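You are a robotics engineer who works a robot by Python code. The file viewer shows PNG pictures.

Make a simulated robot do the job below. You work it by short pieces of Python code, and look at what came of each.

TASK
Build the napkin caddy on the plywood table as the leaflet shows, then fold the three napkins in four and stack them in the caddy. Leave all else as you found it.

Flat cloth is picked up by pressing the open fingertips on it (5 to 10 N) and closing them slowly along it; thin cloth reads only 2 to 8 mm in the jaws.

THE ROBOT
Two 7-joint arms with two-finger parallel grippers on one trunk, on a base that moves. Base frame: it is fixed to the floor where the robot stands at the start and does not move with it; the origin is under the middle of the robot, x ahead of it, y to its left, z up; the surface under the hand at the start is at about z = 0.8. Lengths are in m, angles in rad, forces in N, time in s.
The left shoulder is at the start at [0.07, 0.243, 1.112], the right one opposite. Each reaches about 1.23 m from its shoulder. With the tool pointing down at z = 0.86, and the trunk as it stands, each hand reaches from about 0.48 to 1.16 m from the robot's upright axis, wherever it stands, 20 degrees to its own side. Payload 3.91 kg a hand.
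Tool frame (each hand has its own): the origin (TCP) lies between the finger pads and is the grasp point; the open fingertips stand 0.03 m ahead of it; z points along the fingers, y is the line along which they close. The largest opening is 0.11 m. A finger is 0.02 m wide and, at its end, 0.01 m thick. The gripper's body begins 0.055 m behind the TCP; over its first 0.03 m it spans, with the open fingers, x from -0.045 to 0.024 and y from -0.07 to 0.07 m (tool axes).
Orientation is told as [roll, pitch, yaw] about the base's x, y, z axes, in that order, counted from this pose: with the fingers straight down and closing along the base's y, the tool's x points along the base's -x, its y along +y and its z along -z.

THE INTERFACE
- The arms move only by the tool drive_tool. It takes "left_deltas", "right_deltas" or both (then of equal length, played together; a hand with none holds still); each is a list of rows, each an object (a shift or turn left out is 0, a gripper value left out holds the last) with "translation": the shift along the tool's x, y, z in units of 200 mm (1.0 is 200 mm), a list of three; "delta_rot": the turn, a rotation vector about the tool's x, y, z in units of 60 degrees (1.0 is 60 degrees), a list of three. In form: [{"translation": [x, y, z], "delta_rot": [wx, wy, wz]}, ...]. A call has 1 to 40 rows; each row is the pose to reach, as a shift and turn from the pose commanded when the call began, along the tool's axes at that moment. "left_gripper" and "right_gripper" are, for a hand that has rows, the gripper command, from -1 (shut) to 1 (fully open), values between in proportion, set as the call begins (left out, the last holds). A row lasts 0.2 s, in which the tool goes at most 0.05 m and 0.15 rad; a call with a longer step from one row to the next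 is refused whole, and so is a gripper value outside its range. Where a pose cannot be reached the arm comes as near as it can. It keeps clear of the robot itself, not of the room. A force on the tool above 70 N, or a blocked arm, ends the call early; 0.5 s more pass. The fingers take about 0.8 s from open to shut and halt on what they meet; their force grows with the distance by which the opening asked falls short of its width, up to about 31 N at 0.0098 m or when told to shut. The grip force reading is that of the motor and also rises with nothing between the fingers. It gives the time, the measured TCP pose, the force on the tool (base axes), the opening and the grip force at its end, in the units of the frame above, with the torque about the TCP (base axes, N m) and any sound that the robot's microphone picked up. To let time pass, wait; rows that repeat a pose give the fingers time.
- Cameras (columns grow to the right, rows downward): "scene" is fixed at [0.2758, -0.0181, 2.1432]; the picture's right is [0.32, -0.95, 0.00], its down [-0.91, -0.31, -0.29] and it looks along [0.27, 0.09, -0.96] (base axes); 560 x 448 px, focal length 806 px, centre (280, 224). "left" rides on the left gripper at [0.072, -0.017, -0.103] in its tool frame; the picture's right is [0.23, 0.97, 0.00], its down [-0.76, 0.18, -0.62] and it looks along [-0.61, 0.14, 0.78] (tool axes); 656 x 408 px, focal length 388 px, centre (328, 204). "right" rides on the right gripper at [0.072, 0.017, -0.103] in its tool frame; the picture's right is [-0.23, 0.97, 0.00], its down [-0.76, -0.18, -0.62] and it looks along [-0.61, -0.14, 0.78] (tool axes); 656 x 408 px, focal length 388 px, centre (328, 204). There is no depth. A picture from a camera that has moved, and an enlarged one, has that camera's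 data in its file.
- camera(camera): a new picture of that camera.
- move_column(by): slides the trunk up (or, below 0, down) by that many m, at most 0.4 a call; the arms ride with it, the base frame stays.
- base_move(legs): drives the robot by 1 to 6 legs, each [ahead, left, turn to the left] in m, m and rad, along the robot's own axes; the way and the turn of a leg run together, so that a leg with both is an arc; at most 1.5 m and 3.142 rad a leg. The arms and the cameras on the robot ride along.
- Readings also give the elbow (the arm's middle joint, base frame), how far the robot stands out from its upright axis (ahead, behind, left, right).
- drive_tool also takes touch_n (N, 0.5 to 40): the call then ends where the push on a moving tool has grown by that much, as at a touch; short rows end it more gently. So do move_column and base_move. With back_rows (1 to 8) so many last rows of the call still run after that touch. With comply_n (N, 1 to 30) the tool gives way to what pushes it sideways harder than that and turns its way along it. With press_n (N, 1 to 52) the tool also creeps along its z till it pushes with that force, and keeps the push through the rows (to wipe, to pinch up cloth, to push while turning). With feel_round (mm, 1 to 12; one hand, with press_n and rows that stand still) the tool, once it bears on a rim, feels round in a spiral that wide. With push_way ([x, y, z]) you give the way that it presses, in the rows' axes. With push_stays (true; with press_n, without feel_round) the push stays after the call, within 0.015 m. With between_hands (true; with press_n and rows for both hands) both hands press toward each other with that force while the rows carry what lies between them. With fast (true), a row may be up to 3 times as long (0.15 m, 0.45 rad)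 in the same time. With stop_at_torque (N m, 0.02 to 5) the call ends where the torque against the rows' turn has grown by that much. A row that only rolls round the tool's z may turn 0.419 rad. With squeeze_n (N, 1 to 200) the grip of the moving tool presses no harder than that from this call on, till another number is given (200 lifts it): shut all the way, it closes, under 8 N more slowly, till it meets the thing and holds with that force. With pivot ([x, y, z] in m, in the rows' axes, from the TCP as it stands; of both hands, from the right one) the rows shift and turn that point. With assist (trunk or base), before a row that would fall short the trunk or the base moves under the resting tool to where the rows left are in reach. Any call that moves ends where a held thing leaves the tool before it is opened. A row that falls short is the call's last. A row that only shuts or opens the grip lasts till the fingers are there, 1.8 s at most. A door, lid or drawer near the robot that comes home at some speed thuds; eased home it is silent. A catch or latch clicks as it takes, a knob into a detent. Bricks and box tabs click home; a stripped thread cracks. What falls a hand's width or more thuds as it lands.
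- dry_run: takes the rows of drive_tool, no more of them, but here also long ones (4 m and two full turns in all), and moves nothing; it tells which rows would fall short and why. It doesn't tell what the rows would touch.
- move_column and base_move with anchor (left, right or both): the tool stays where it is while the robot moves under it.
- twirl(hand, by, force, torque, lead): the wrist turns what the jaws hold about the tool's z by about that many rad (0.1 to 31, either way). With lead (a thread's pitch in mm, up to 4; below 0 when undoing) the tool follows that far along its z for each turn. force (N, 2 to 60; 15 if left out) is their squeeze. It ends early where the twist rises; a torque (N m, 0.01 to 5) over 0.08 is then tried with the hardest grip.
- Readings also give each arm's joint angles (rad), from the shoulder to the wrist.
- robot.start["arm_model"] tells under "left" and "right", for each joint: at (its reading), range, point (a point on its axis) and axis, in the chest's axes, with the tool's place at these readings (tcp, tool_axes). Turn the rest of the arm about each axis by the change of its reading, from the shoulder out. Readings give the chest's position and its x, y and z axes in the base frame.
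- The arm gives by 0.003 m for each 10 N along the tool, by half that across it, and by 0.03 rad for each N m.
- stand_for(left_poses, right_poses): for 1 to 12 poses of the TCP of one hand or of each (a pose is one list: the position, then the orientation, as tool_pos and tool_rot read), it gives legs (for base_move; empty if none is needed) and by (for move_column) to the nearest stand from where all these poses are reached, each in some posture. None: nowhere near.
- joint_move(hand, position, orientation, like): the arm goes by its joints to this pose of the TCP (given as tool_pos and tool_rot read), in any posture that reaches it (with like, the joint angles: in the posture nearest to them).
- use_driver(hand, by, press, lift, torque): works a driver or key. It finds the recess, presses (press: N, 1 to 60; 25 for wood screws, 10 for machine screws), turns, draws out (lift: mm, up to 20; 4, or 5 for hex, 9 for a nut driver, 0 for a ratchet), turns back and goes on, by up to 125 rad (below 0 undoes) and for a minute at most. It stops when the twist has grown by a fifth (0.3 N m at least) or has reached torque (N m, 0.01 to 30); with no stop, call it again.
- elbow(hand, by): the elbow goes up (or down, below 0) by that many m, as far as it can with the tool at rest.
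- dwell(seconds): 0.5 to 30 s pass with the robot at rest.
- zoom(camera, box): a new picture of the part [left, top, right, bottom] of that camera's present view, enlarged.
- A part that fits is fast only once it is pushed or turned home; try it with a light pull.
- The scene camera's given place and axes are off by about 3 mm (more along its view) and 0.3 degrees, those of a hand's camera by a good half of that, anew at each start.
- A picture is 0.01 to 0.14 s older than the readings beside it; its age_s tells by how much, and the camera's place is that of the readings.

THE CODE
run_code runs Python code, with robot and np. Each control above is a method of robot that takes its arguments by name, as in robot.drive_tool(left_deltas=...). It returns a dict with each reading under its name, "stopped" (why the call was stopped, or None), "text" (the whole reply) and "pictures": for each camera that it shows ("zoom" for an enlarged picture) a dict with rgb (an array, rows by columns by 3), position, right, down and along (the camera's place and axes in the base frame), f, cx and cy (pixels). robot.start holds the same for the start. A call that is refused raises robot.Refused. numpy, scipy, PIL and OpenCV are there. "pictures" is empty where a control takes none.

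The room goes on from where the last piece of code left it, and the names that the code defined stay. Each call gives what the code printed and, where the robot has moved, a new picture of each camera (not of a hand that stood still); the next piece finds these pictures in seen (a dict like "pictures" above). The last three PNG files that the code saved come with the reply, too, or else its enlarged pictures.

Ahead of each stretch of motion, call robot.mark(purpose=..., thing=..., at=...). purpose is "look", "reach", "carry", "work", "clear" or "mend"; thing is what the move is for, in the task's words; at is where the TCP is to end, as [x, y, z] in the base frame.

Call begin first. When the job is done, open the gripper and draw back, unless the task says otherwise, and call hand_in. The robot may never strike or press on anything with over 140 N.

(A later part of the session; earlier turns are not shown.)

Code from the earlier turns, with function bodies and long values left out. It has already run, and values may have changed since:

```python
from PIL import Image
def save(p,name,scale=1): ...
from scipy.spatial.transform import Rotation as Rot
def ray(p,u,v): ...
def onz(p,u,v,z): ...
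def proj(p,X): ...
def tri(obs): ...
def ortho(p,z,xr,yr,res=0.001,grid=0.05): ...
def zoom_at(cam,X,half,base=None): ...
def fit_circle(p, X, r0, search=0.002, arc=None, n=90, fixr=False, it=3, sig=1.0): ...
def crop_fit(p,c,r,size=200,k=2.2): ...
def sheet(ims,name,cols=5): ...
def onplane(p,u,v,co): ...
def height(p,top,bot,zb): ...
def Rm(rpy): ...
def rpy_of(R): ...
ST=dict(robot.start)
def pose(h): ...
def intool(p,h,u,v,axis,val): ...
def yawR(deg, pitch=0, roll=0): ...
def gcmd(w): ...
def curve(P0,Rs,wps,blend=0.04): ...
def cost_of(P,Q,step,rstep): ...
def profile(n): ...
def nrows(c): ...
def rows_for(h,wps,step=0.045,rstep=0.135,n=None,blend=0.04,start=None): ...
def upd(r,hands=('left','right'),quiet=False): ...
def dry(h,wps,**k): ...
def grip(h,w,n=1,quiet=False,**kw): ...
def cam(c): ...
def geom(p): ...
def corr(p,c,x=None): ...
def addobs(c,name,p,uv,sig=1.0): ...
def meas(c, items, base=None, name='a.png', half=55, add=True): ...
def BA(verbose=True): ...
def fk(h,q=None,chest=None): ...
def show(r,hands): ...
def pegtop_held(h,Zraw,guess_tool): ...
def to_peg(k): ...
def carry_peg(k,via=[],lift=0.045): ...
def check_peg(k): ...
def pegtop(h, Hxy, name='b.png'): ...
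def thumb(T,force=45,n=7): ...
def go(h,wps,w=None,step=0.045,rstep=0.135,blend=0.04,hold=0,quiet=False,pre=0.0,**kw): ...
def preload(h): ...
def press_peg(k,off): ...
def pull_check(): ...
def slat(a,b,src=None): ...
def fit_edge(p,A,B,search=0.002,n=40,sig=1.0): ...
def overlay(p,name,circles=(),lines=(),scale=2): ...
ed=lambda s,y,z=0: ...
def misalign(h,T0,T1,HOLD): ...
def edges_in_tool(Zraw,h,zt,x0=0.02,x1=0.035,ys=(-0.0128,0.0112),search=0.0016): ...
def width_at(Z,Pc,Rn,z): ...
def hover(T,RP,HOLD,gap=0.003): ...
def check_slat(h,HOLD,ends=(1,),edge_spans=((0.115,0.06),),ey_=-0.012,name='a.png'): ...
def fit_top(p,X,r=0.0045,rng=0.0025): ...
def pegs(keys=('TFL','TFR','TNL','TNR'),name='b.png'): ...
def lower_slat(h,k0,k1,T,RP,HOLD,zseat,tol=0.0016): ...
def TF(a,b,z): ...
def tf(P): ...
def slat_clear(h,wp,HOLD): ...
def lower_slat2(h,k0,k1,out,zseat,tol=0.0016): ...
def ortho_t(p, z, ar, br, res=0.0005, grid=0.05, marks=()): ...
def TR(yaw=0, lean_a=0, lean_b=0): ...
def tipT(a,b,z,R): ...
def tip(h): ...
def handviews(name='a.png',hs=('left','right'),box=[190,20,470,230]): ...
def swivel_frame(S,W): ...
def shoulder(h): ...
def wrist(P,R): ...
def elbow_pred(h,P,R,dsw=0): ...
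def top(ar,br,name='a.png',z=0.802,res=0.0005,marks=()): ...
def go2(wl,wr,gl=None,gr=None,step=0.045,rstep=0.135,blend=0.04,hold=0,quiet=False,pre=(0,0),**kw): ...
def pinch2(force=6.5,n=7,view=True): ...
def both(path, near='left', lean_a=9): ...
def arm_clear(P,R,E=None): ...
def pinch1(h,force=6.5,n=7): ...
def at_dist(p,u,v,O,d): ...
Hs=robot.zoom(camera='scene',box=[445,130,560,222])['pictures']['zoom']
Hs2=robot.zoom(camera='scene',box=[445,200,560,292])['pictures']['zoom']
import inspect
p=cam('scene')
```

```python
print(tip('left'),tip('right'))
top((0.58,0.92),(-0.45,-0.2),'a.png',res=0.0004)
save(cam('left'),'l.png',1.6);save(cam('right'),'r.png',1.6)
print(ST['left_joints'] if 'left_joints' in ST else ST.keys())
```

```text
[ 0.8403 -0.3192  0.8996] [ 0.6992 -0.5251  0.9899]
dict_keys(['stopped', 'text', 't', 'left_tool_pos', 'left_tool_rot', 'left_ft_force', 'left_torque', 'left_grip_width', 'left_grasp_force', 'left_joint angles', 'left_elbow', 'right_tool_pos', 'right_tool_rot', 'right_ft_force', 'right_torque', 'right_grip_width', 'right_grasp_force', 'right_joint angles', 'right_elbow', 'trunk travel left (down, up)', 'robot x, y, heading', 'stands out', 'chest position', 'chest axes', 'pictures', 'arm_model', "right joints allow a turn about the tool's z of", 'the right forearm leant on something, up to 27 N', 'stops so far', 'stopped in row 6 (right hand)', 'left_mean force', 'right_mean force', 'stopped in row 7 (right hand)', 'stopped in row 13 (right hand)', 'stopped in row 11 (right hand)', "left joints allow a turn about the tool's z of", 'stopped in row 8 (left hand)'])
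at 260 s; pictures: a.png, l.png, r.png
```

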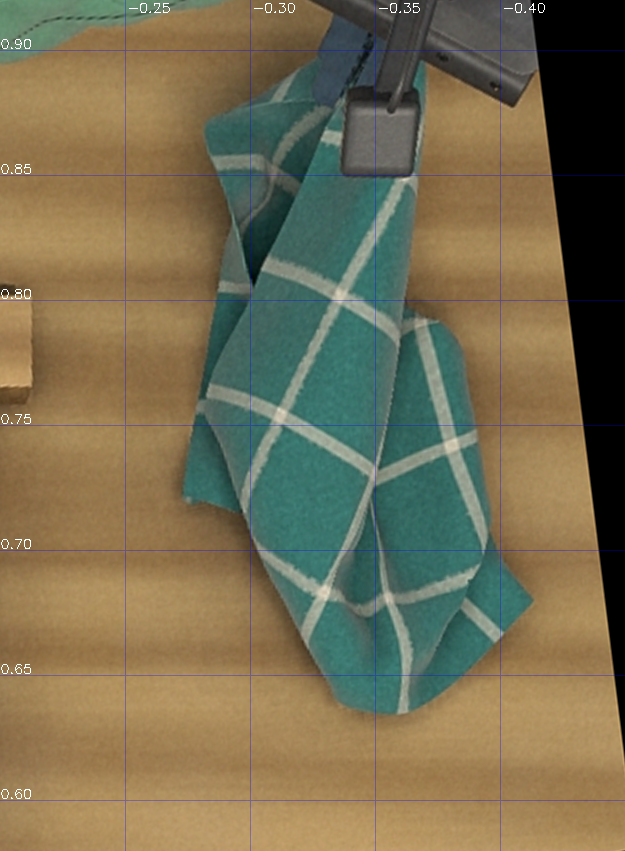

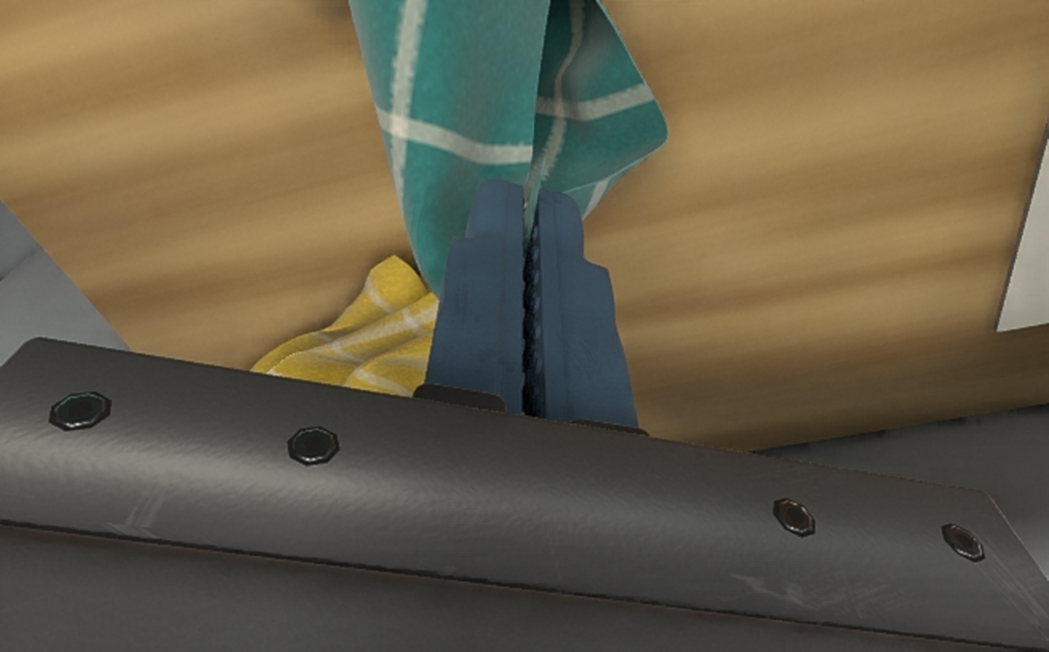

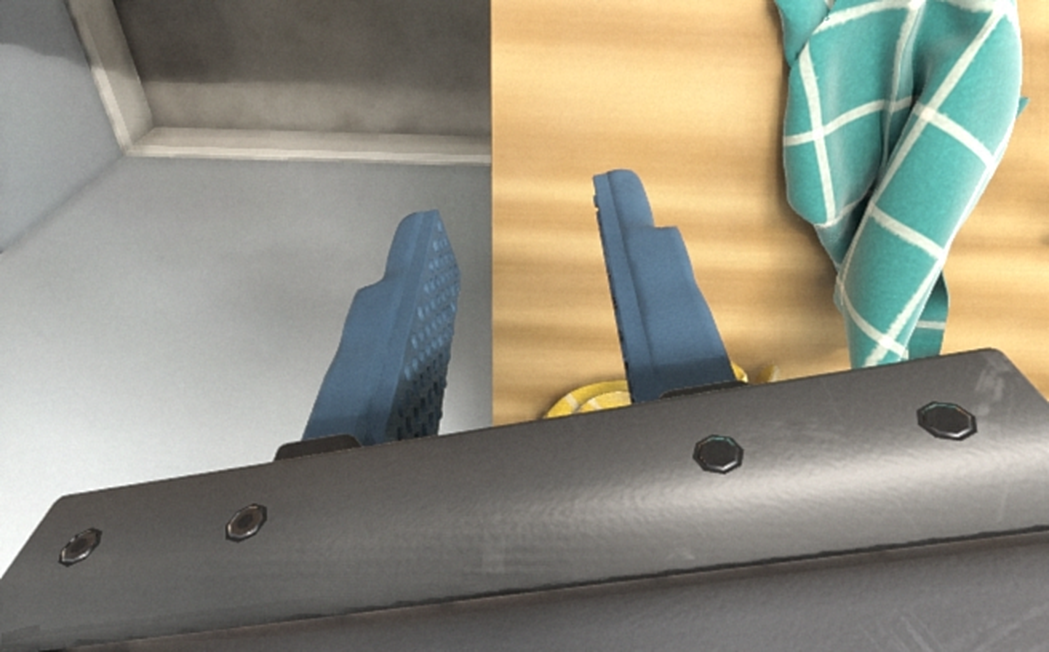

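```python
for h in ('left','right'):
    print(h,np.round(ST[h+'_joint angles'],2),ST[h+'_elbow'],shoulder(h),wrist(*pose(h)),pose(h)[0])
    m=robot.start['arm_model'][h]
    print([j['range'] for j in m['joints']] if 'joints' in m else m)
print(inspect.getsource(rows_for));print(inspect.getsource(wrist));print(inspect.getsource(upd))
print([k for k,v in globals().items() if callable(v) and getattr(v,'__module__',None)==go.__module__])
```

```text
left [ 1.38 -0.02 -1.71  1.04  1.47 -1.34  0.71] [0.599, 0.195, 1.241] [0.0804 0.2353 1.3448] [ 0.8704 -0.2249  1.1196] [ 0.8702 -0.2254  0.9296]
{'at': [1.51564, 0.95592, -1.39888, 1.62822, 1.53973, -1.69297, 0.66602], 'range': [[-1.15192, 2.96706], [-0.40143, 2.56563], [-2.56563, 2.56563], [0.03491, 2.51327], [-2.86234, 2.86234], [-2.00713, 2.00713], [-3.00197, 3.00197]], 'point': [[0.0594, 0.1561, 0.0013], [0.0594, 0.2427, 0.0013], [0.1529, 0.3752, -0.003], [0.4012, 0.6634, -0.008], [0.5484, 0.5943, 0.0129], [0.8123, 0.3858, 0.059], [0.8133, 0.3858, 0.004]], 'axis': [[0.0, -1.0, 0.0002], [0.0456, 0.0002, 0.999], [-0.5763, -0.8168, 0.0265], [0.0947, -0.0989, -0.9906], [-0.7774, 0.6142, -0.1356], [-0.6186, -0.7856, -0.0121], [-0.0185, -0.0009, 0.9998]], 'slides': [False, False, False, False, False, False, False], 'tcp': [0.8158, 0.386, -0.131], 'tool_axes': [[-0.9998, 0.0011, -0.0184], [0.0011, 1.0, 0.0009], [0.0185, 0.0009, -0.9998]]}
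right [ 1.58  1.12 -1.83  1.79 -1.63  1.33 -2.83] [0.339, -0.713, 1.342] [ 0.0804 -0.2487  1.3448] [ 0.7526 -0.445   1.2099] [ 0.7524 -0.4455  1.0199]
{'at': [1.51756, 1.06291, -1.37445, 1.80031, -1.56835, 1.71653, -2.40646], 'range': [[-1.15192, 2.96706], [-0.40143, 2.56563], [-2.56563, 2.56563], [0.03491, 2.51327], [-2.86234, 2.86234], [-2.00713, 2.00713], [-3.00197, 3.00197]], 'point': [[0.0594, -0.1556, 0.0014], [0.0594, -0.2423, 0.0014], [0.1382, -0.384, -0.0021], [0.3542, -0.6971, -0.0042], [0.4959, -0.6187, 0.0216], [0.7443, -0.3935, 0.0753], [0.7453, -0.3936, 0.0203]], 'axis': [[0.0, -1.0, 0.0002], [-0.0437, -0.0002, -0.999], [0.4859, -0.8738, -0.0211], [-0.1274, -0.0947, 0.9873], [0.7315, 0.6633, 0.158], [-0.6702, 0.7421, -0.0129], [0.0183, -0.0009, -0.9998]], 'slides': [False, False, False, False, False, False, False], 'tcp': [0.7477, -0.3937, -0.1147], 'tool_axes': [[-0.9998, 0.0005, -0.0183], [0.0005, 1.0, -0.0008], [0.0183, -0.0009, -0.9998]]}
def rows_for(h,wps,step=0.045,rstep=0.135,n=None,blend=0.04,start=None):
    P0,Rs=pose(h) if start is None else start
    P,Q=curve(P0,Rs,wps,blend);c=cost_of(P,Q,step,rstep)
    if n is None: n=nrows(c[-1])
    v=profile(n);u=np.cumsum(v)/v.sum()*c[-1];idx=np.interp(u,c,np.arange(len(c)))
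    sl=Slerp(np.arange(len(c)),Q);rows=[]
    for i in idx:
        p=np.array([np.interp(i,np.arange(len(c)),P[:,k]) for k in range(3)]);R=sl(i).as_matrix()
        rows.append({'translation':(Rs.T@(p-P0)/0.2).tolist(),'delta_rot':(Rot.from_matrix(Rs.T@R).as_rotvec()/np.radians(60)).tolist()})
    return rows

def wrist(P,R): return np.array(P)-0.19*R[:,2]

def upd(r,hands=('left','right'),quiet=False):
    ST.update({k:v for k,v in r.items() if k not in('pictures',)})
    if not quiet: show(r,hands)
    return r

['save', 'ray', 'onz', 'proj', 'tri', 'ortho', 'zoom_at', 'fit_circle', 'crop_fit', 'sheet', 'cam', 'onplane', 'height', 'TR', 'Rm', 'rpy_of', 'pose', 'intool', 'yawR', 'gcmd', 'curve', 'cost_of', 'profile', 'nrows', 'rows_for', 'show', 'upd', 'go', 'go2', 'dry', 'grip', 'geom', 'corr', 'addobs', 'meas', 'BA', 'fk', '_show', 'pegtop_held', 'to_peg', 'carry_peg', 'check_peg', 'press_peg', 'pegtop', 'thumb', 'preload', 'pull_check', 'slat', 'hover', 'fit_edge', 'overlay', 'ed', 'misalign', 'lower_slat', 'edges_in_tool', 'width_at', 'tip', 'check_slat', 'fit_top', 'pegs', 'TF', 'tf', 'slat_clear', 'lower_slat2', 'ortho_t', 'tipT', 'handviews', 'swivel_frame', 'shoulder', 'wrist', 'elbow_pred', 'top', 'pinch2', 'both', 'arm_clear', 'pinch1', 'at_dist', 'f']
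at 260 s; pictures: none, as the robot has not moved
```

```python
def RD(yaw,p,roll=0):
    # fingers point along table yaw (deg), p degrees below level; roll 0: camera underneath
    return Rot.from_rotvec([0,0,np.radians(yaw)]).as_matrix()@TR(0,-(90-p))@Rot.from_rotvec([0,0,np.radians(roll)]).as_matrix()
Rv=RD(42,30);print(tf(Rv[:,2]),tf(Rv[:,0]))
wl=[tipT(0.86,-0.29,1.05,TR(-28)),tipT(0.87,-0.26,1.31,TR(-28))]
wr=[tipT(0.665,-0.445,1.11,Rv)]
go2(wl,wr,dry=True)
print(elbow_pred('right',*wr[-1]),elbow_pred('left',*wl[-1]),arm_clear(*wr[-1]))
```

```text
[ 0.6436  0.5795 -0.5   ] [-0.3716 -0.3346 -0.866 ]
right hand would fall short: row 5, 6, 7, 8, 9, 10, 11 (row 5: joint 7 at its end (1 is at the shoulder); short by 0.006 m and 0.052 rad; another posture of the arm reaches the last pose; with assist the robot looks for a place from which the rows are in reach)
[ 0.1658 -0.7732  1.3548] [0.5998 0.2518 1.4511] 0.163
at 260 s; pictures: scene
```

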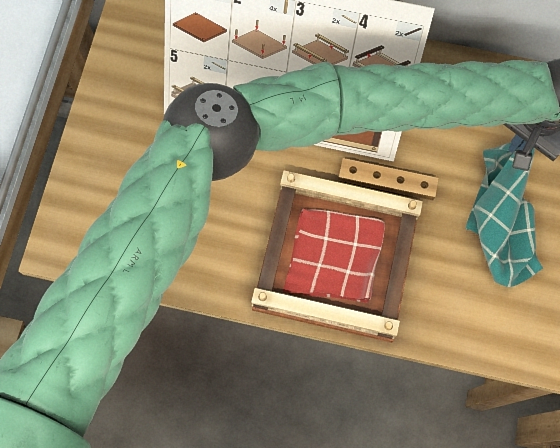

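```python
Rv=RD(12,40)
wl=[tipT(0.86,-0.29,1.05,TR(-28)),tipT(0.87,-0.27,1.31,TR(-28))]
wr=[tipT(0.655,-0.335,1.13,Rv)]
go2(wl,wr,dry=True)
print(elbow_pred('right',*wr[-1]),arm_clear(*wr[-1]))
```

```text
every row is in reach
[ 0.2743 -0.7416  1.3879] 0.252
at 260 s; pictures: scene
```

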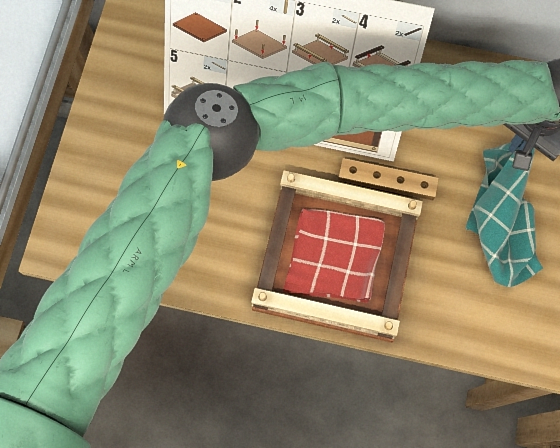

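```python
robot.mark(purpose='mend',thing='teal napkin',at=wl[-1][0].tolist())
r=go2(wl,wr,step=0.04,hold=2)
print(np.round(ST['right_joint angles'],2),np.round(ST['left_joint angles'],2))
save(cam('right'),'r.png',1.8)
```

```text
t=263.7 stopped=None
 left pos [0.8934, -0.1756, 1.3414] rpy [ -0.1  -0.1 -21.8] F [-0.5, 0.3, -0.8] T [-0.04, -0.03, -0.04] w 0.0020 gf 31.3 q [ 1.77  0.06 -1.51  1.09  1.71 -1.72  0.67]
 right pos [0.6664, -0.2686, 1.1496] rpy [ -0.1 -50.   18.3] F [0.3, 0.4, -1.9] T [-0.03, -0.11, -0.06] w 0.0358 gf 0.1 q [ 1.52  1.25 -1.68  2.38 -2.48  0.95 -2.03]
 extra {'left_mean force': [-0.47, 0.25, -0.73], 'right_mean force': [0.3, 0.63, -1.95]}
 elbows [[0.601, 0.239, 1.459], [0.275, -0.744, 1.332]] chest z 1.3467
[ 1.52  1.25 -1.68  2.38 -2.48  0.95 -2.03] [ 1.77  0.06 -1.51  1.09  1.71 -1.72  0.67]
at 264 s; pictures: scene, right, left, r.png
```

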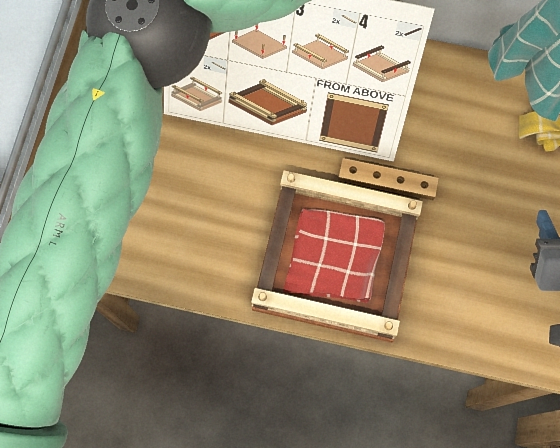

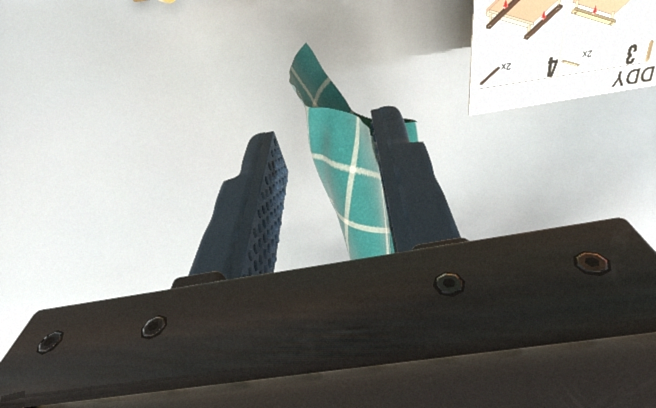

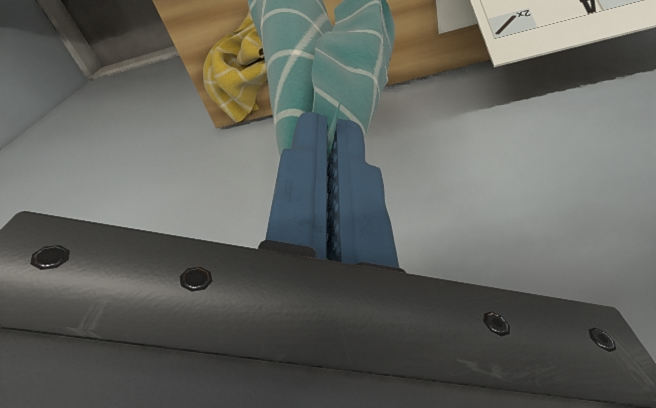

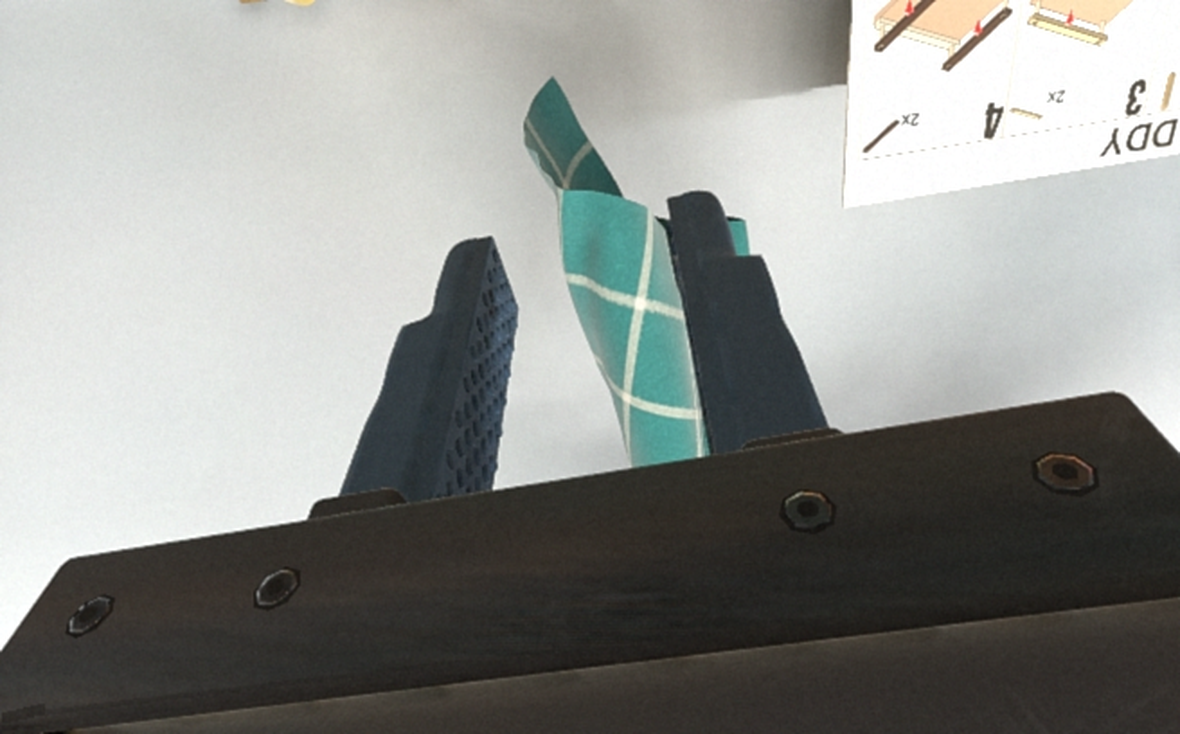

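```python
def zsave(c,box,name,rot=False):
    Z=robot.zoom(camera=c,box=box)['pictures']['zoom'];im=Image.fromarray(Z['rgb'])
    if rot: im=im.rotate(180)
    im.save(name);return corr(Z,c)
Zr=zsave('right',[200,20,560,270],'a.png',True);print(Zr['rgb'].shape)
Zs=zsave('scene',[440,0,560,120],'b.png')
Zl=zsave('left',[200,0,460,170],'c.png')
```

```text
(408, 656, 3)
at 266 s; pictures: a.png, b.png, c.png
```

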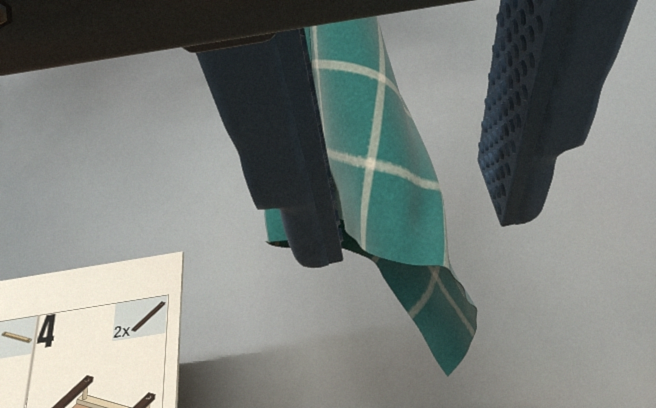

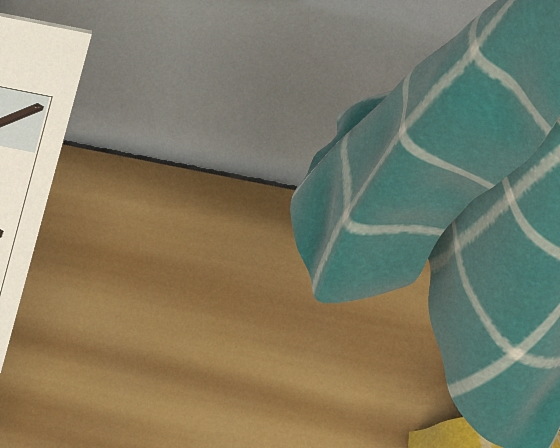

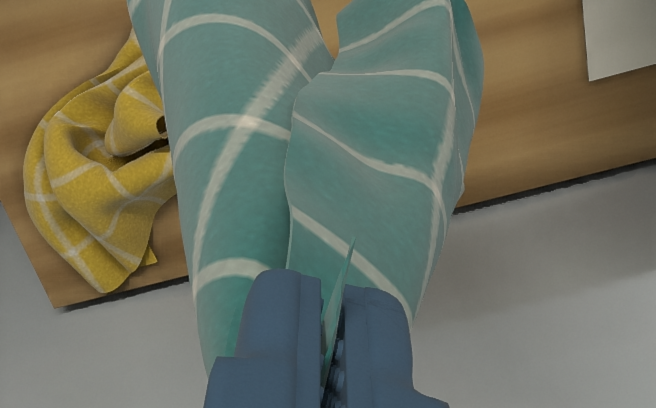

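```python
Zs=zsave('scene',[480,40,560,104],'b.png')
Zl=zsave('left',[260,0,400,87],'c.png')
Zr=zsave('right',[290,70,450,170],'a.png',True)
```

```text
at 266 s; pictures: b.png, c.png, a.png
```

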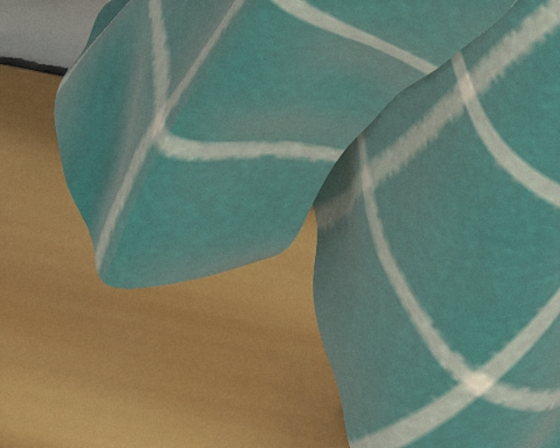

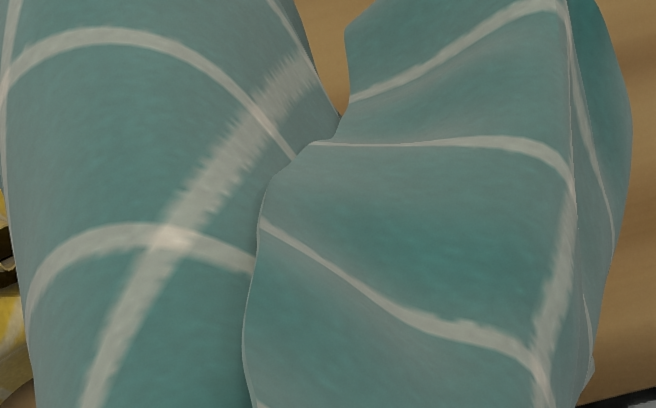

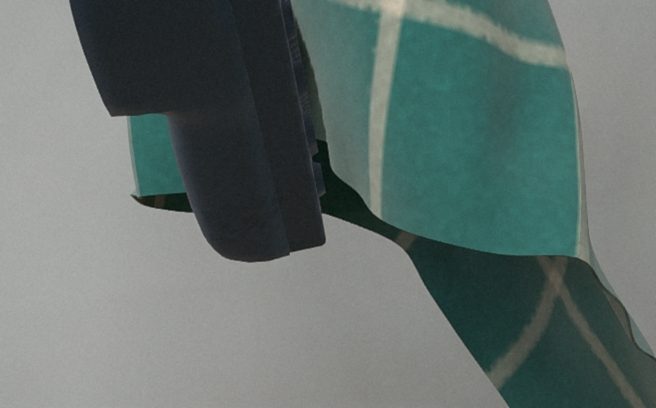

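```python
def T3(*obs):
    X,e=tri(obs);print(np.round(tf(X),4),e);return X
K1=T3((Zs,287,252),(Zl,345,33))
E1=T3((Zs,340,154),(Zl,349,99))
E2=T3((Zs,436,73),(Zl,311,143))
X11=T3((Zs,163,138),(Zl,556,3))
Y=T3((Zs,480,382),(Zl,108,33))
Y2=T3((Zs,466,82),(Zl,258,112))
for X in (K1,E1,E2,X11,Y,Y2): print(np.array([656,408])-proj(Zr,X))
o,d=ray(Zs,100,265);print([np.round(tf(o+d*(z-o[2])/d[2]),3) for z in (1.0,1.02,1.04)])
```

```text
[ 0.87   -0.2683  1.0844] [array([3.4, 2.4]), array([4.6, 0.9])]
[ 0.8724 -0.2682  1.1219] [array([5.2, 3.6]), array([7.4, 1.6])]
[ 0.8652 -0.2729  1.1703] [array([3.6, 2.3]), array([5.6, 1. ])]
[ 0.867  -0.2328  1.1235] [array([4.5, 4.7]), array([7.5, 3.1])]
[ 0.8623 -0.3148  1.0621] [array([-4.1, -1.5]), array([-4.7,  0.2])]
[ 0.8569 -0.2769  1.1824] [array([8.8, 4.8]), array([13.8,  1.4])]
[309.0359 158.1409]
[282.076    0.6691]
[ 258.3472 -205.1606]
[128.584   22.0629]
[518.5704 229.2019]
[ 258.3184 -260.9259]
[array([ 0.906, -0.245,  1.   ]), array([ 0.895, -0.242,  1.02 ]), array([ 0.884, -0.238,  1.04 ])]
at 266 s; pictures: none, as the robot has not moved
```

```python
Rv=RD(10,35)
wl=[tipT(0.87,-0.27,1.31,TR(27))]
tg=np.array([0.849,-0.248,1.09]);zv=tf(Rv[:,2]);s=tg-0.10*zv
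wr=[tipT(*s,Rv)]
go2(wl,wr,dry=True)
robot.mark(purpose='reach',thing='teal napkin corner',at=wr[-1][0].tolist())
r=go2(wl,wr,gr=0.06,step=0.03,rstep=0.1,hold=4)
Zr=zsave('right',[200,0,500,187],'a.png',True)
Zs=zsave('scene',[460,20,560,100],'b.png')
```

```text
every row is in reach
t=269.8 stopped=None
 left pos [0.8941, -0.1722, 1.3393] rpy [ 0.5 -0.2 33.3] F [0.0, 0.2, -0.4] T [-0.03, 0.02, -0.04] w 0.0020 gf 31.0 q [ 1.79  0.06 -1.55  1.1   1.74 -1.7   1.62]
 right pos [0.769, -0.1839, 1.1646] rpy [  0.4 -54.9  16. ] F [0.3, 0.6, -2.0] T [-0.04, -0.14, -0.09] w 0.0598 gf 0.0 q [ 1.51  0.99 -1.65  2.2  -2.57  1.   -1.9 ]
 extra {'left_mean force': [-0.06, 0.15, -0.41], 'right_mean force': [0.37, 0.6, -2.0]}
 elbows [[0.599, 0.24, 1.468], [0.396, -0.675, 1.327]] chest z 1.3478
at 270 s; pictures: scene, right, left, a.png, b.png
```

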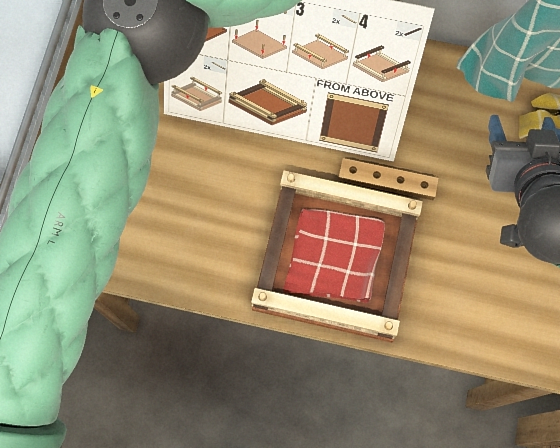

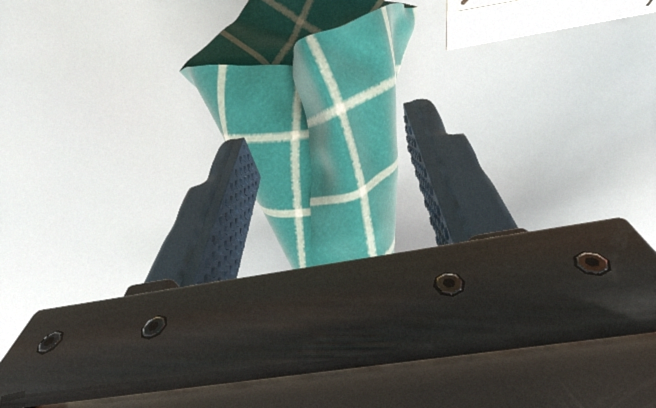

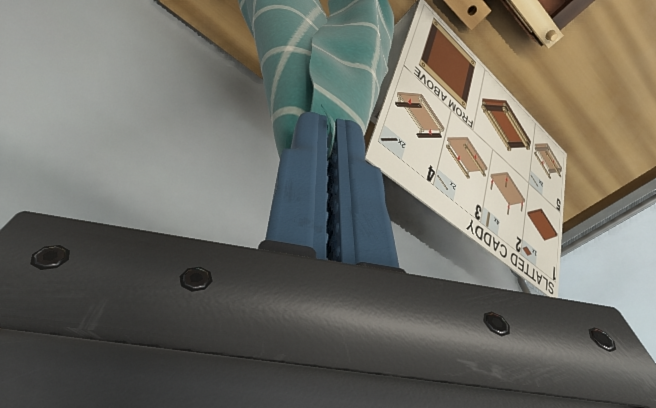

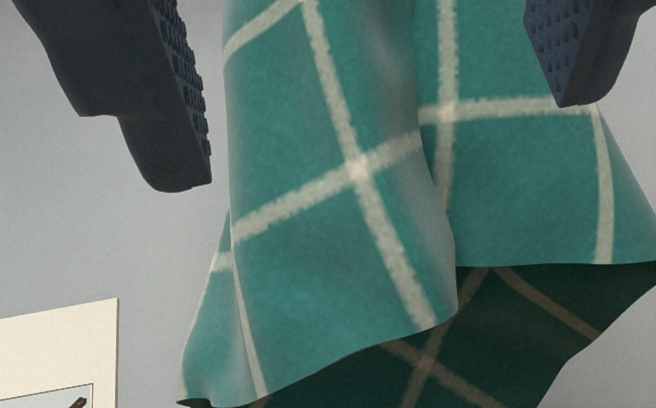

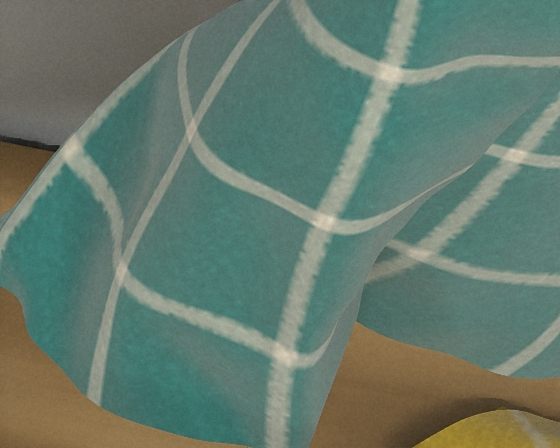

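```python
def rr(u,v): return (Zr,656-u,408-v)
Zs2=zsave('scene',[450,50,550,130],'b.png')
X11=T3(rr(357,167),(Zs,286,353))
X12=T3(rr(235,245),(Zs,122,270))
X21=T3(rr(303,0),(Zs,326,222))
Eb2=T3(rr(258,397),(Zs,95,400))
Xo=T3(rr(447,110),(Zs,422,252))
print(proj(Zs2,X11))
```

```text
[ 0.8349 -0.2483  1.1233] [array([ 3.1, -1.7]), array([ 3.8, -0.2])]
[ 0.8596 -0.2077  1.1035] [array([ 0.9, -0.6]), array([ 1.1, -0.3])]
[ 0.8456 -0.2425  1.1688] [array([-1.3,  0.6]), array([-1.7,  0.1])]
[ 0.8407 -0.2117  1.0684] [array([-0.1,  0.1]), array([-0.1,  0. ])]
[ 0.8661 -0.2753  1.1293] [array([ 0., -0.]), array([0., 0.])]
[345.8064 184.7827]
at 271 s; pictures: b.png
```

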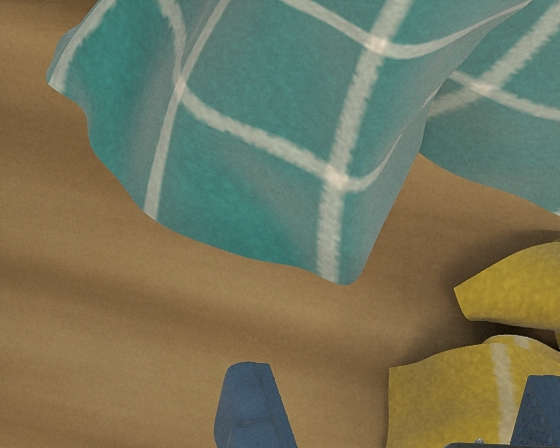

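```python
Eb1=T3(rr(430,328),(Zs2,328,280))
V=T3(rr(457,310),(Zs2,352,282))
print(tip('right'))
```

```text
[ 0.8313 -0.2581  1.081 ] [array([ 7.1, -4. ]), array([ 8.2, -0.5])]
[ 0.8305 -0.2646  1.0842] [array([10.9, -5.7]), array([12.5, -0.2])]
[ 0.7685 -0.2624  1.1473]
at 271 s; pictures: none, as the robot has not moved
```

```python
Rg=RD(35,35);zg=tf(Rg[:,2]);tg=np.array([0.8495,-0.2515,1.087])
wr=[tipT(*(tg-0.05*zg),Rg),tipT(*tg,Rg)]
dry('right',wr)
robot.mark(purpose='reach',thing='teal napkin corner',at=wr[-1][0].tolist())
r=go('right',wr,w=0.05,step=0.02,rstep=0.1,blend=0.02,hold=1)
Zr=zsave('right',[200,0,500,187],'a.png',True)
Zs=zsave('scene',[460,40,560,120],'b.png')
```

```text
every row is in reach
t=272.9 stopped=None
 right pos [0.854, -0.1744, 1.1044] rpy [  0.  -55.2  40.9] F [-0.1, 1.1, -1.2] T [-0.03, -0.07, -0.11] w 0.0518 gf 0.1 q [ 1.56  0.93 -1.8   1.9  -2.2   0.45 -2.5 ]
 elbows [[0.421, -0.655, 1.338]] chest z 1.3497
at 273 s; pictures: scene, right, a.png, b.png
```

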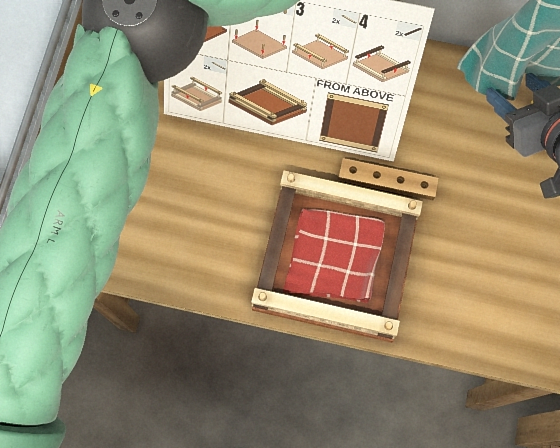

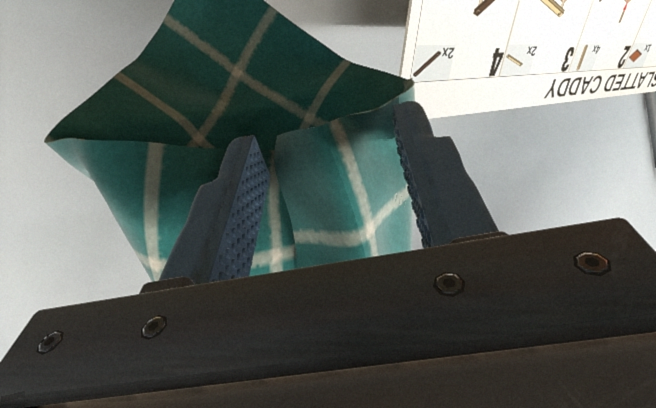

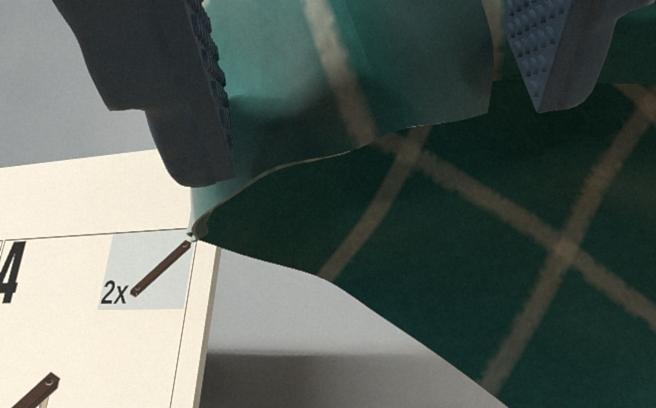

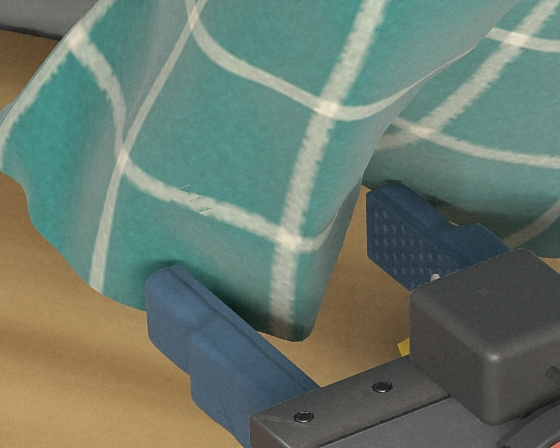

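```python
robot.mark(purpose='mend',thing='teal napkin corner',at=(pose('right')[0]+0.005*Rg[:,2]).tolist())
rows=[{'translation':[0,0,0.0025*min(i+1,2)/0.2]} for i in range(7)]
r=upd(robot.drive_tool(right_deltas=rows,right_gripper=-1,squeeze_n=25),['right'])
Zr=zsave('right',[200,20,500,207],'a.png',True)
Zs=zsave('scene',[460,40,560,120],'b.png')
```

```text
t=275.7 stopped=None
 right pos [0.8565, -0.1708, 1.1019] rpy [  0.1 -55.2  41.2] F [-0.1, 1.1, -1.3] T [-0.03, -0.07, -0.12] w 0.0022 gf 30.5 q [ 1.56  0.92 -1.81  1.89 -2.18  0.44 -2.52]
 extra {'left_mean force': [-0.07, 0.22, -0.64], 'right_mean force': [0.05, 1.12, -1.26]}
 elbows [[0.425, -0.652, 1.337]] chest z 1.3497
at 276 s; pictures: scene, right, a.png, b.png
```

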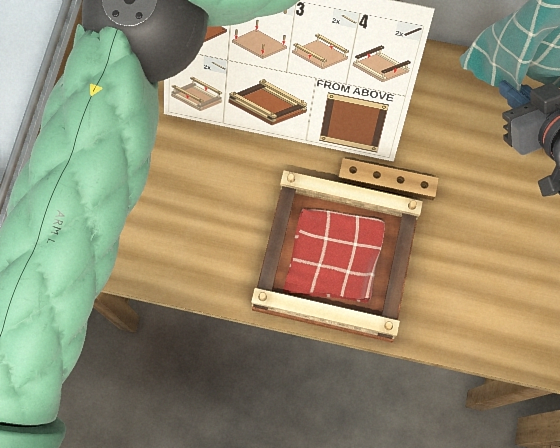

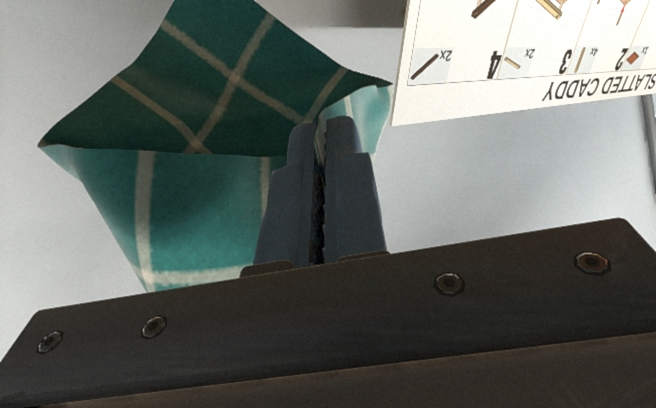

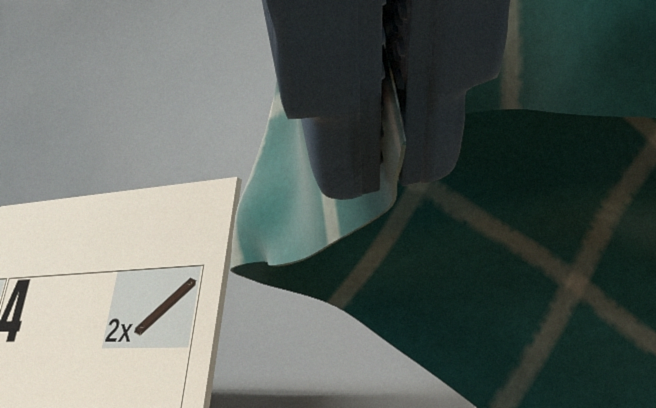

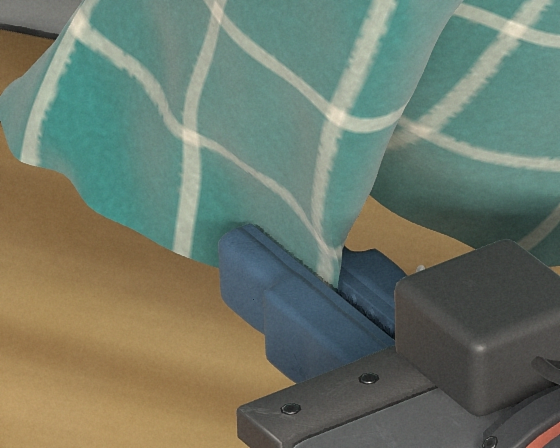

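```python
wl=[tipT(0.83,-0.19,1.27,TR(68)),tipT(0.775,-0.06,1.225,TR(108))]
wr=[tipT(0.69,-0.18,1.135,RD(17,60)),tipT(0.57,-0.06,1.225,TR(0))]
go2(wl,wr,dry=True)
print(elbow_pred('right',*wr[-1]),elbow_pred('left',*wl[-1]))
def sep(wl,wr,**k):
    st={h:pose(h) for h in ('left','right')}
    n=max(len(rows_for('left',wl,**k)),len(rows_for('right',wr,**k)));out=[]
    T={}
    for h,w in (('left',wl),('right',wr)):
        P0,Rs=st[h];T[h]=[]
        for row in rows_for(h,w,n=n,**k):
            p=P0+Rs@np.array(row['translation'])*0.2;R=Rs@Rot.from_rotvec(np.array(row['delta_rot'])*np.radians(60)).as_matrix();T[h].append(p+0.03*R[:,2])
    return np.round(np.linalg.norm(np.array(T['left'])-np.array(T['right']),axis=1),3)
print(sep(wl,wr))
```

```text
every row is in reach
[ 0.5306 -0.5029  1.4687] [0.5436 0.4821 1.4429]
[0.219 0.207 0.199 0.194 0.194 0.194 0.189 0.187 0.189 0.194 0.201 0.205]
at 276 s; pictures: scene
```

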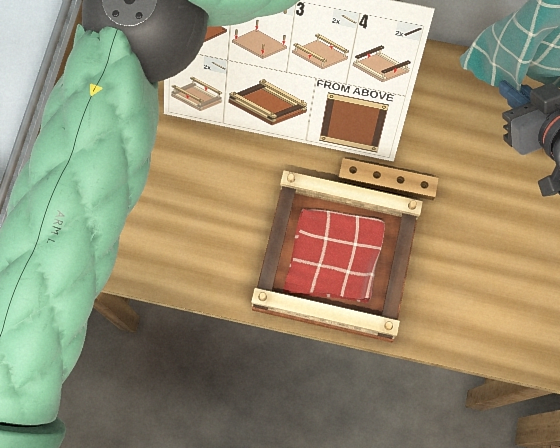

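```python
wl=[tipT(0.81,-0.22,1.28,TR(62)),tipT(0.76,-0.06,1.235,TR(102)),tipT(0.745,0.16,1.225,TR(112)),tipT(0.742,0.37,1.16,TR(118))]
wr=[tipT(0.68,-0.21,1.135,RD(17,60)),tipT(0.56,-0.06,1.225,TR(0)),tipT(0.54,0.16,1.225,TR(0)),tipT(0.537,0.37,1.16,TR(0))]
go2(wl,wr,dry=True,step=0.04)
print(elbow_pred('right',*wr[-1]),elbow_pred('left',*wl[-1]));print(sep(wl,wr,step=0.04))
```

```text
every row is in reach
[ 0.5783 -0.0728  1.4181] [0.2694 0.7303 1.4142]
[0.219 0.207 0.199 0.194 0.192 0.188 0.183 0.182 0.185 0.192 0.199 0.201 0.202 0.203 0.204 0.205 0.205 0.205 0.205 0.205 0.205 0.205 0.205]
at 276 s; pictures: scene
```

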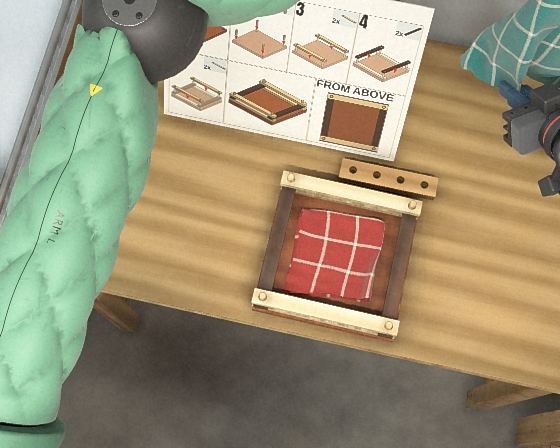

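```python
robot.mark(purpose='carry',thing='teal napkin',at=wl[-1][0].tolist())
r=go2(wl,wr,step=0.04,hold=2)
```

```text
t=282.1 stopped=None
 left pos [0.6967, 0.4472, 1.1866] rpy [  0.    0.  124.2] F [0.1, 0.3, -0.5] T [-0.05, 0.04, -0.03] w 0.0020 gf 30.9 q [ 2.1   1.18 -2.14  1.95  1.72 -1.43  2.87]
 right pos [0.4954, 0.4273, 1.1867] rpy [-0.2 -0.2  6. ] F [0.1, 0.0, -0.8] T [0.01, 0.03, 0.01] w 0.0022 gf 31.0 q [ 1.8  -0.26 -1.68  1.59 -1.36  1.4  -1.42]
 extra {'left_mean force': [0.04, 0.22, -0.48], 'right_mean force': [0.2, -0.21, -0.83]}
 elbows [[0.282, 0.731, 1.45], [0.571, -0.068, 1.459]] chest z 1.3469
at 282 s; pictures: scene, right, left
```

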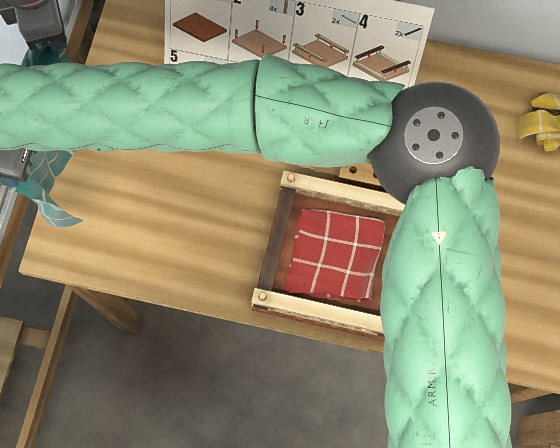

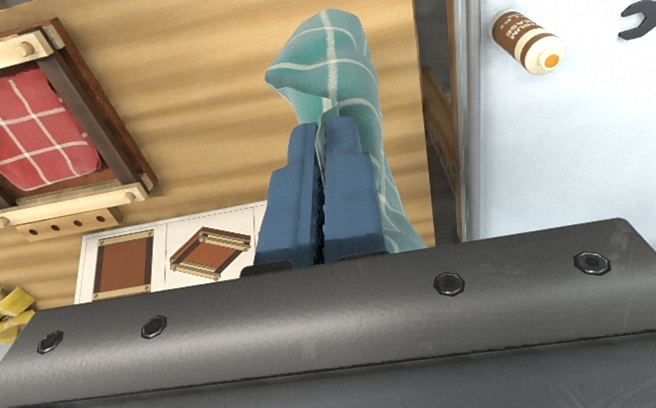

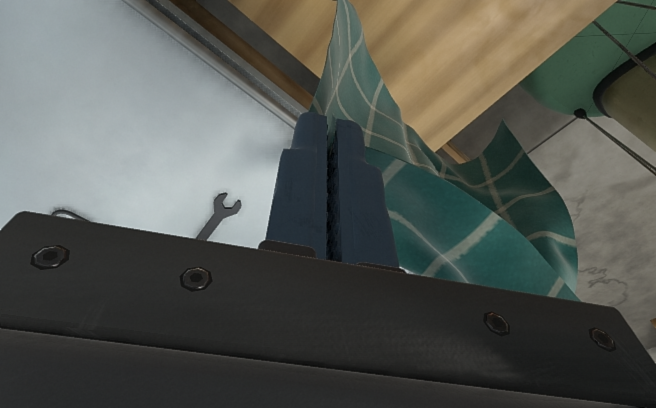

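```python
Zs=zsave('scene',[0,20,280,244],'a.png')
Zl=zsave('left',[240,0,656,310],'b.png')
Zr=zsave('right',[180,0,580,260],'c.png')
```

```text
at 284 s; pictures: a.png, b.png, c.png
```

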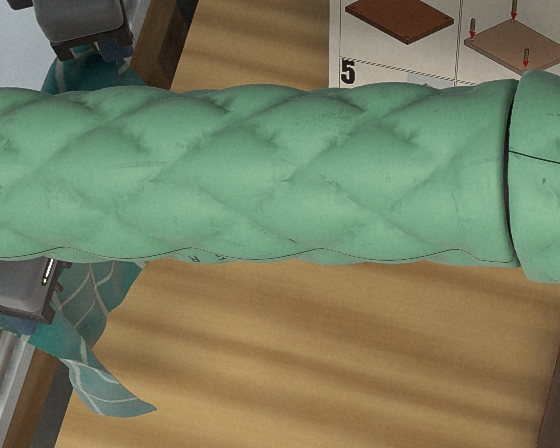

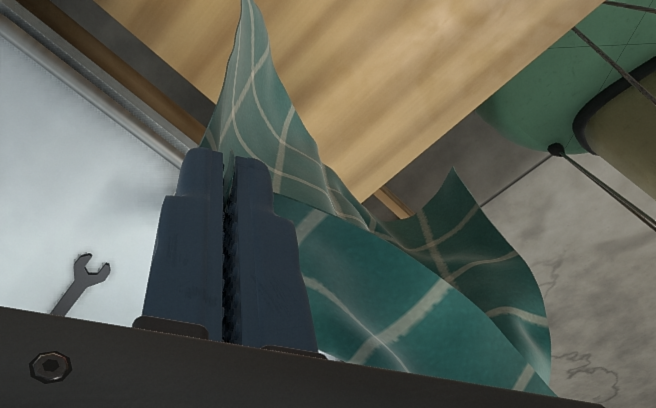

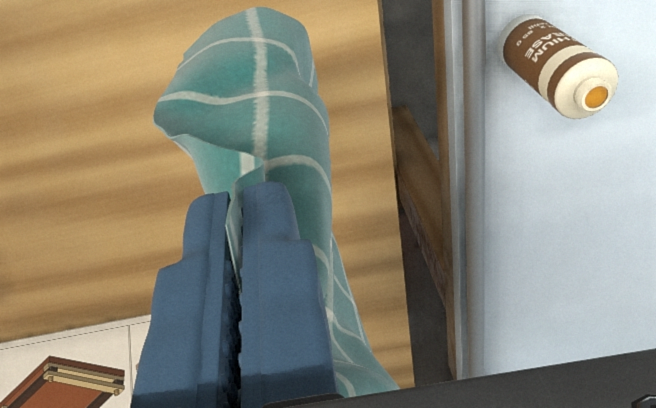

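```python
K2=T3((Zs,157,408),(Zl,453,168))
print(proj(Zr,K2))
S1=T3((Zs,100,414),(Zl,548,315))
print(proj(Zr,S1))
Zs2=zsave('scene',[0,140,110,228],'a.png')
Zl2=zsave('left',[400,90,620,320],'b.png')
print(tip('left'),tip('right'))
```

```text
[0.547  0.3348 0.95  ] [array([-0.4, -0. ]), array([ 0.3, -0.4])]
[183.3714  57.7819]
[0.5065 0.34   1.0681] [array([-8.4, -1.3]), array([ 6.5, -7.5])]
[133.4075  32.6469]
[0.7414 0.3684 1.1566] [0.5392 0.3705 1.1567]
at 284 s; pictures: a.png, b.png
```

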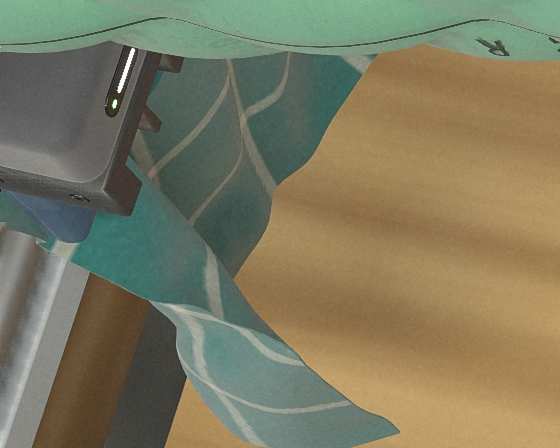

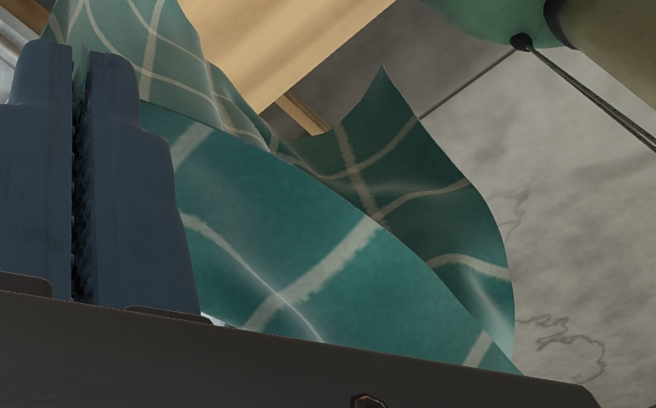

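```python
wr=[tipT(0.515,0.3705,1.157,TR(-15))]
wl=[tipT(0.752,0.3685,1.157,TR(122))]
robot.mark(purpose='work',thing='teal napkin',at=wr[-1][0].tolist())
r=go2(wl,wr,step=0.006,rstep=0.06,touch_n=2.5)
print(tip('left'),tip('right'))
Zs=zsave('scene',[0,20,280,244],'a.png')
```

```text
t=285.9 stopped=stopped in row 6 (right hand): the force on the tool changed by as much as was asked; the commanded pose now lies on the row's line, as far along as the tool got
 left pos [0.7033, 0.4492, 1.1876] rpy [ -0.2   0.3 127.8] F [0.0, 0.2, -0.2] T [-0.04, 0.03, -0.03] w 0.0020 gf 31.0 q [ 2.1   1.17 -2.14  1.93  1.72 -1.42  2.92]
 right pos [0.4782, 0.4256, 1.1869] rpy [ 0.   0.2 -4. ] F [0.1, -0.1, -1.0] T [0.02, 0.03, 0.01] w 0.0022 gf 31.7 q [ 1.81 -0.26 -1.68  1.62 -1.35  1.39 -1.22]
 extra {'stopped in row 6 (right hand)': "the force on the tool changed by as much as was asked; the commanded pose now lies on the row's line, as far along as the tool got"}
 elbows [[0.286, 0.729, 1.45], [0.569, -0.067, 1.465]] chest z 1.3469
[0.7483 0.3696 1.1576] [0.5217 0.3708 1.1569]
at 286 s; pictures: scene, right, left, a.png
```

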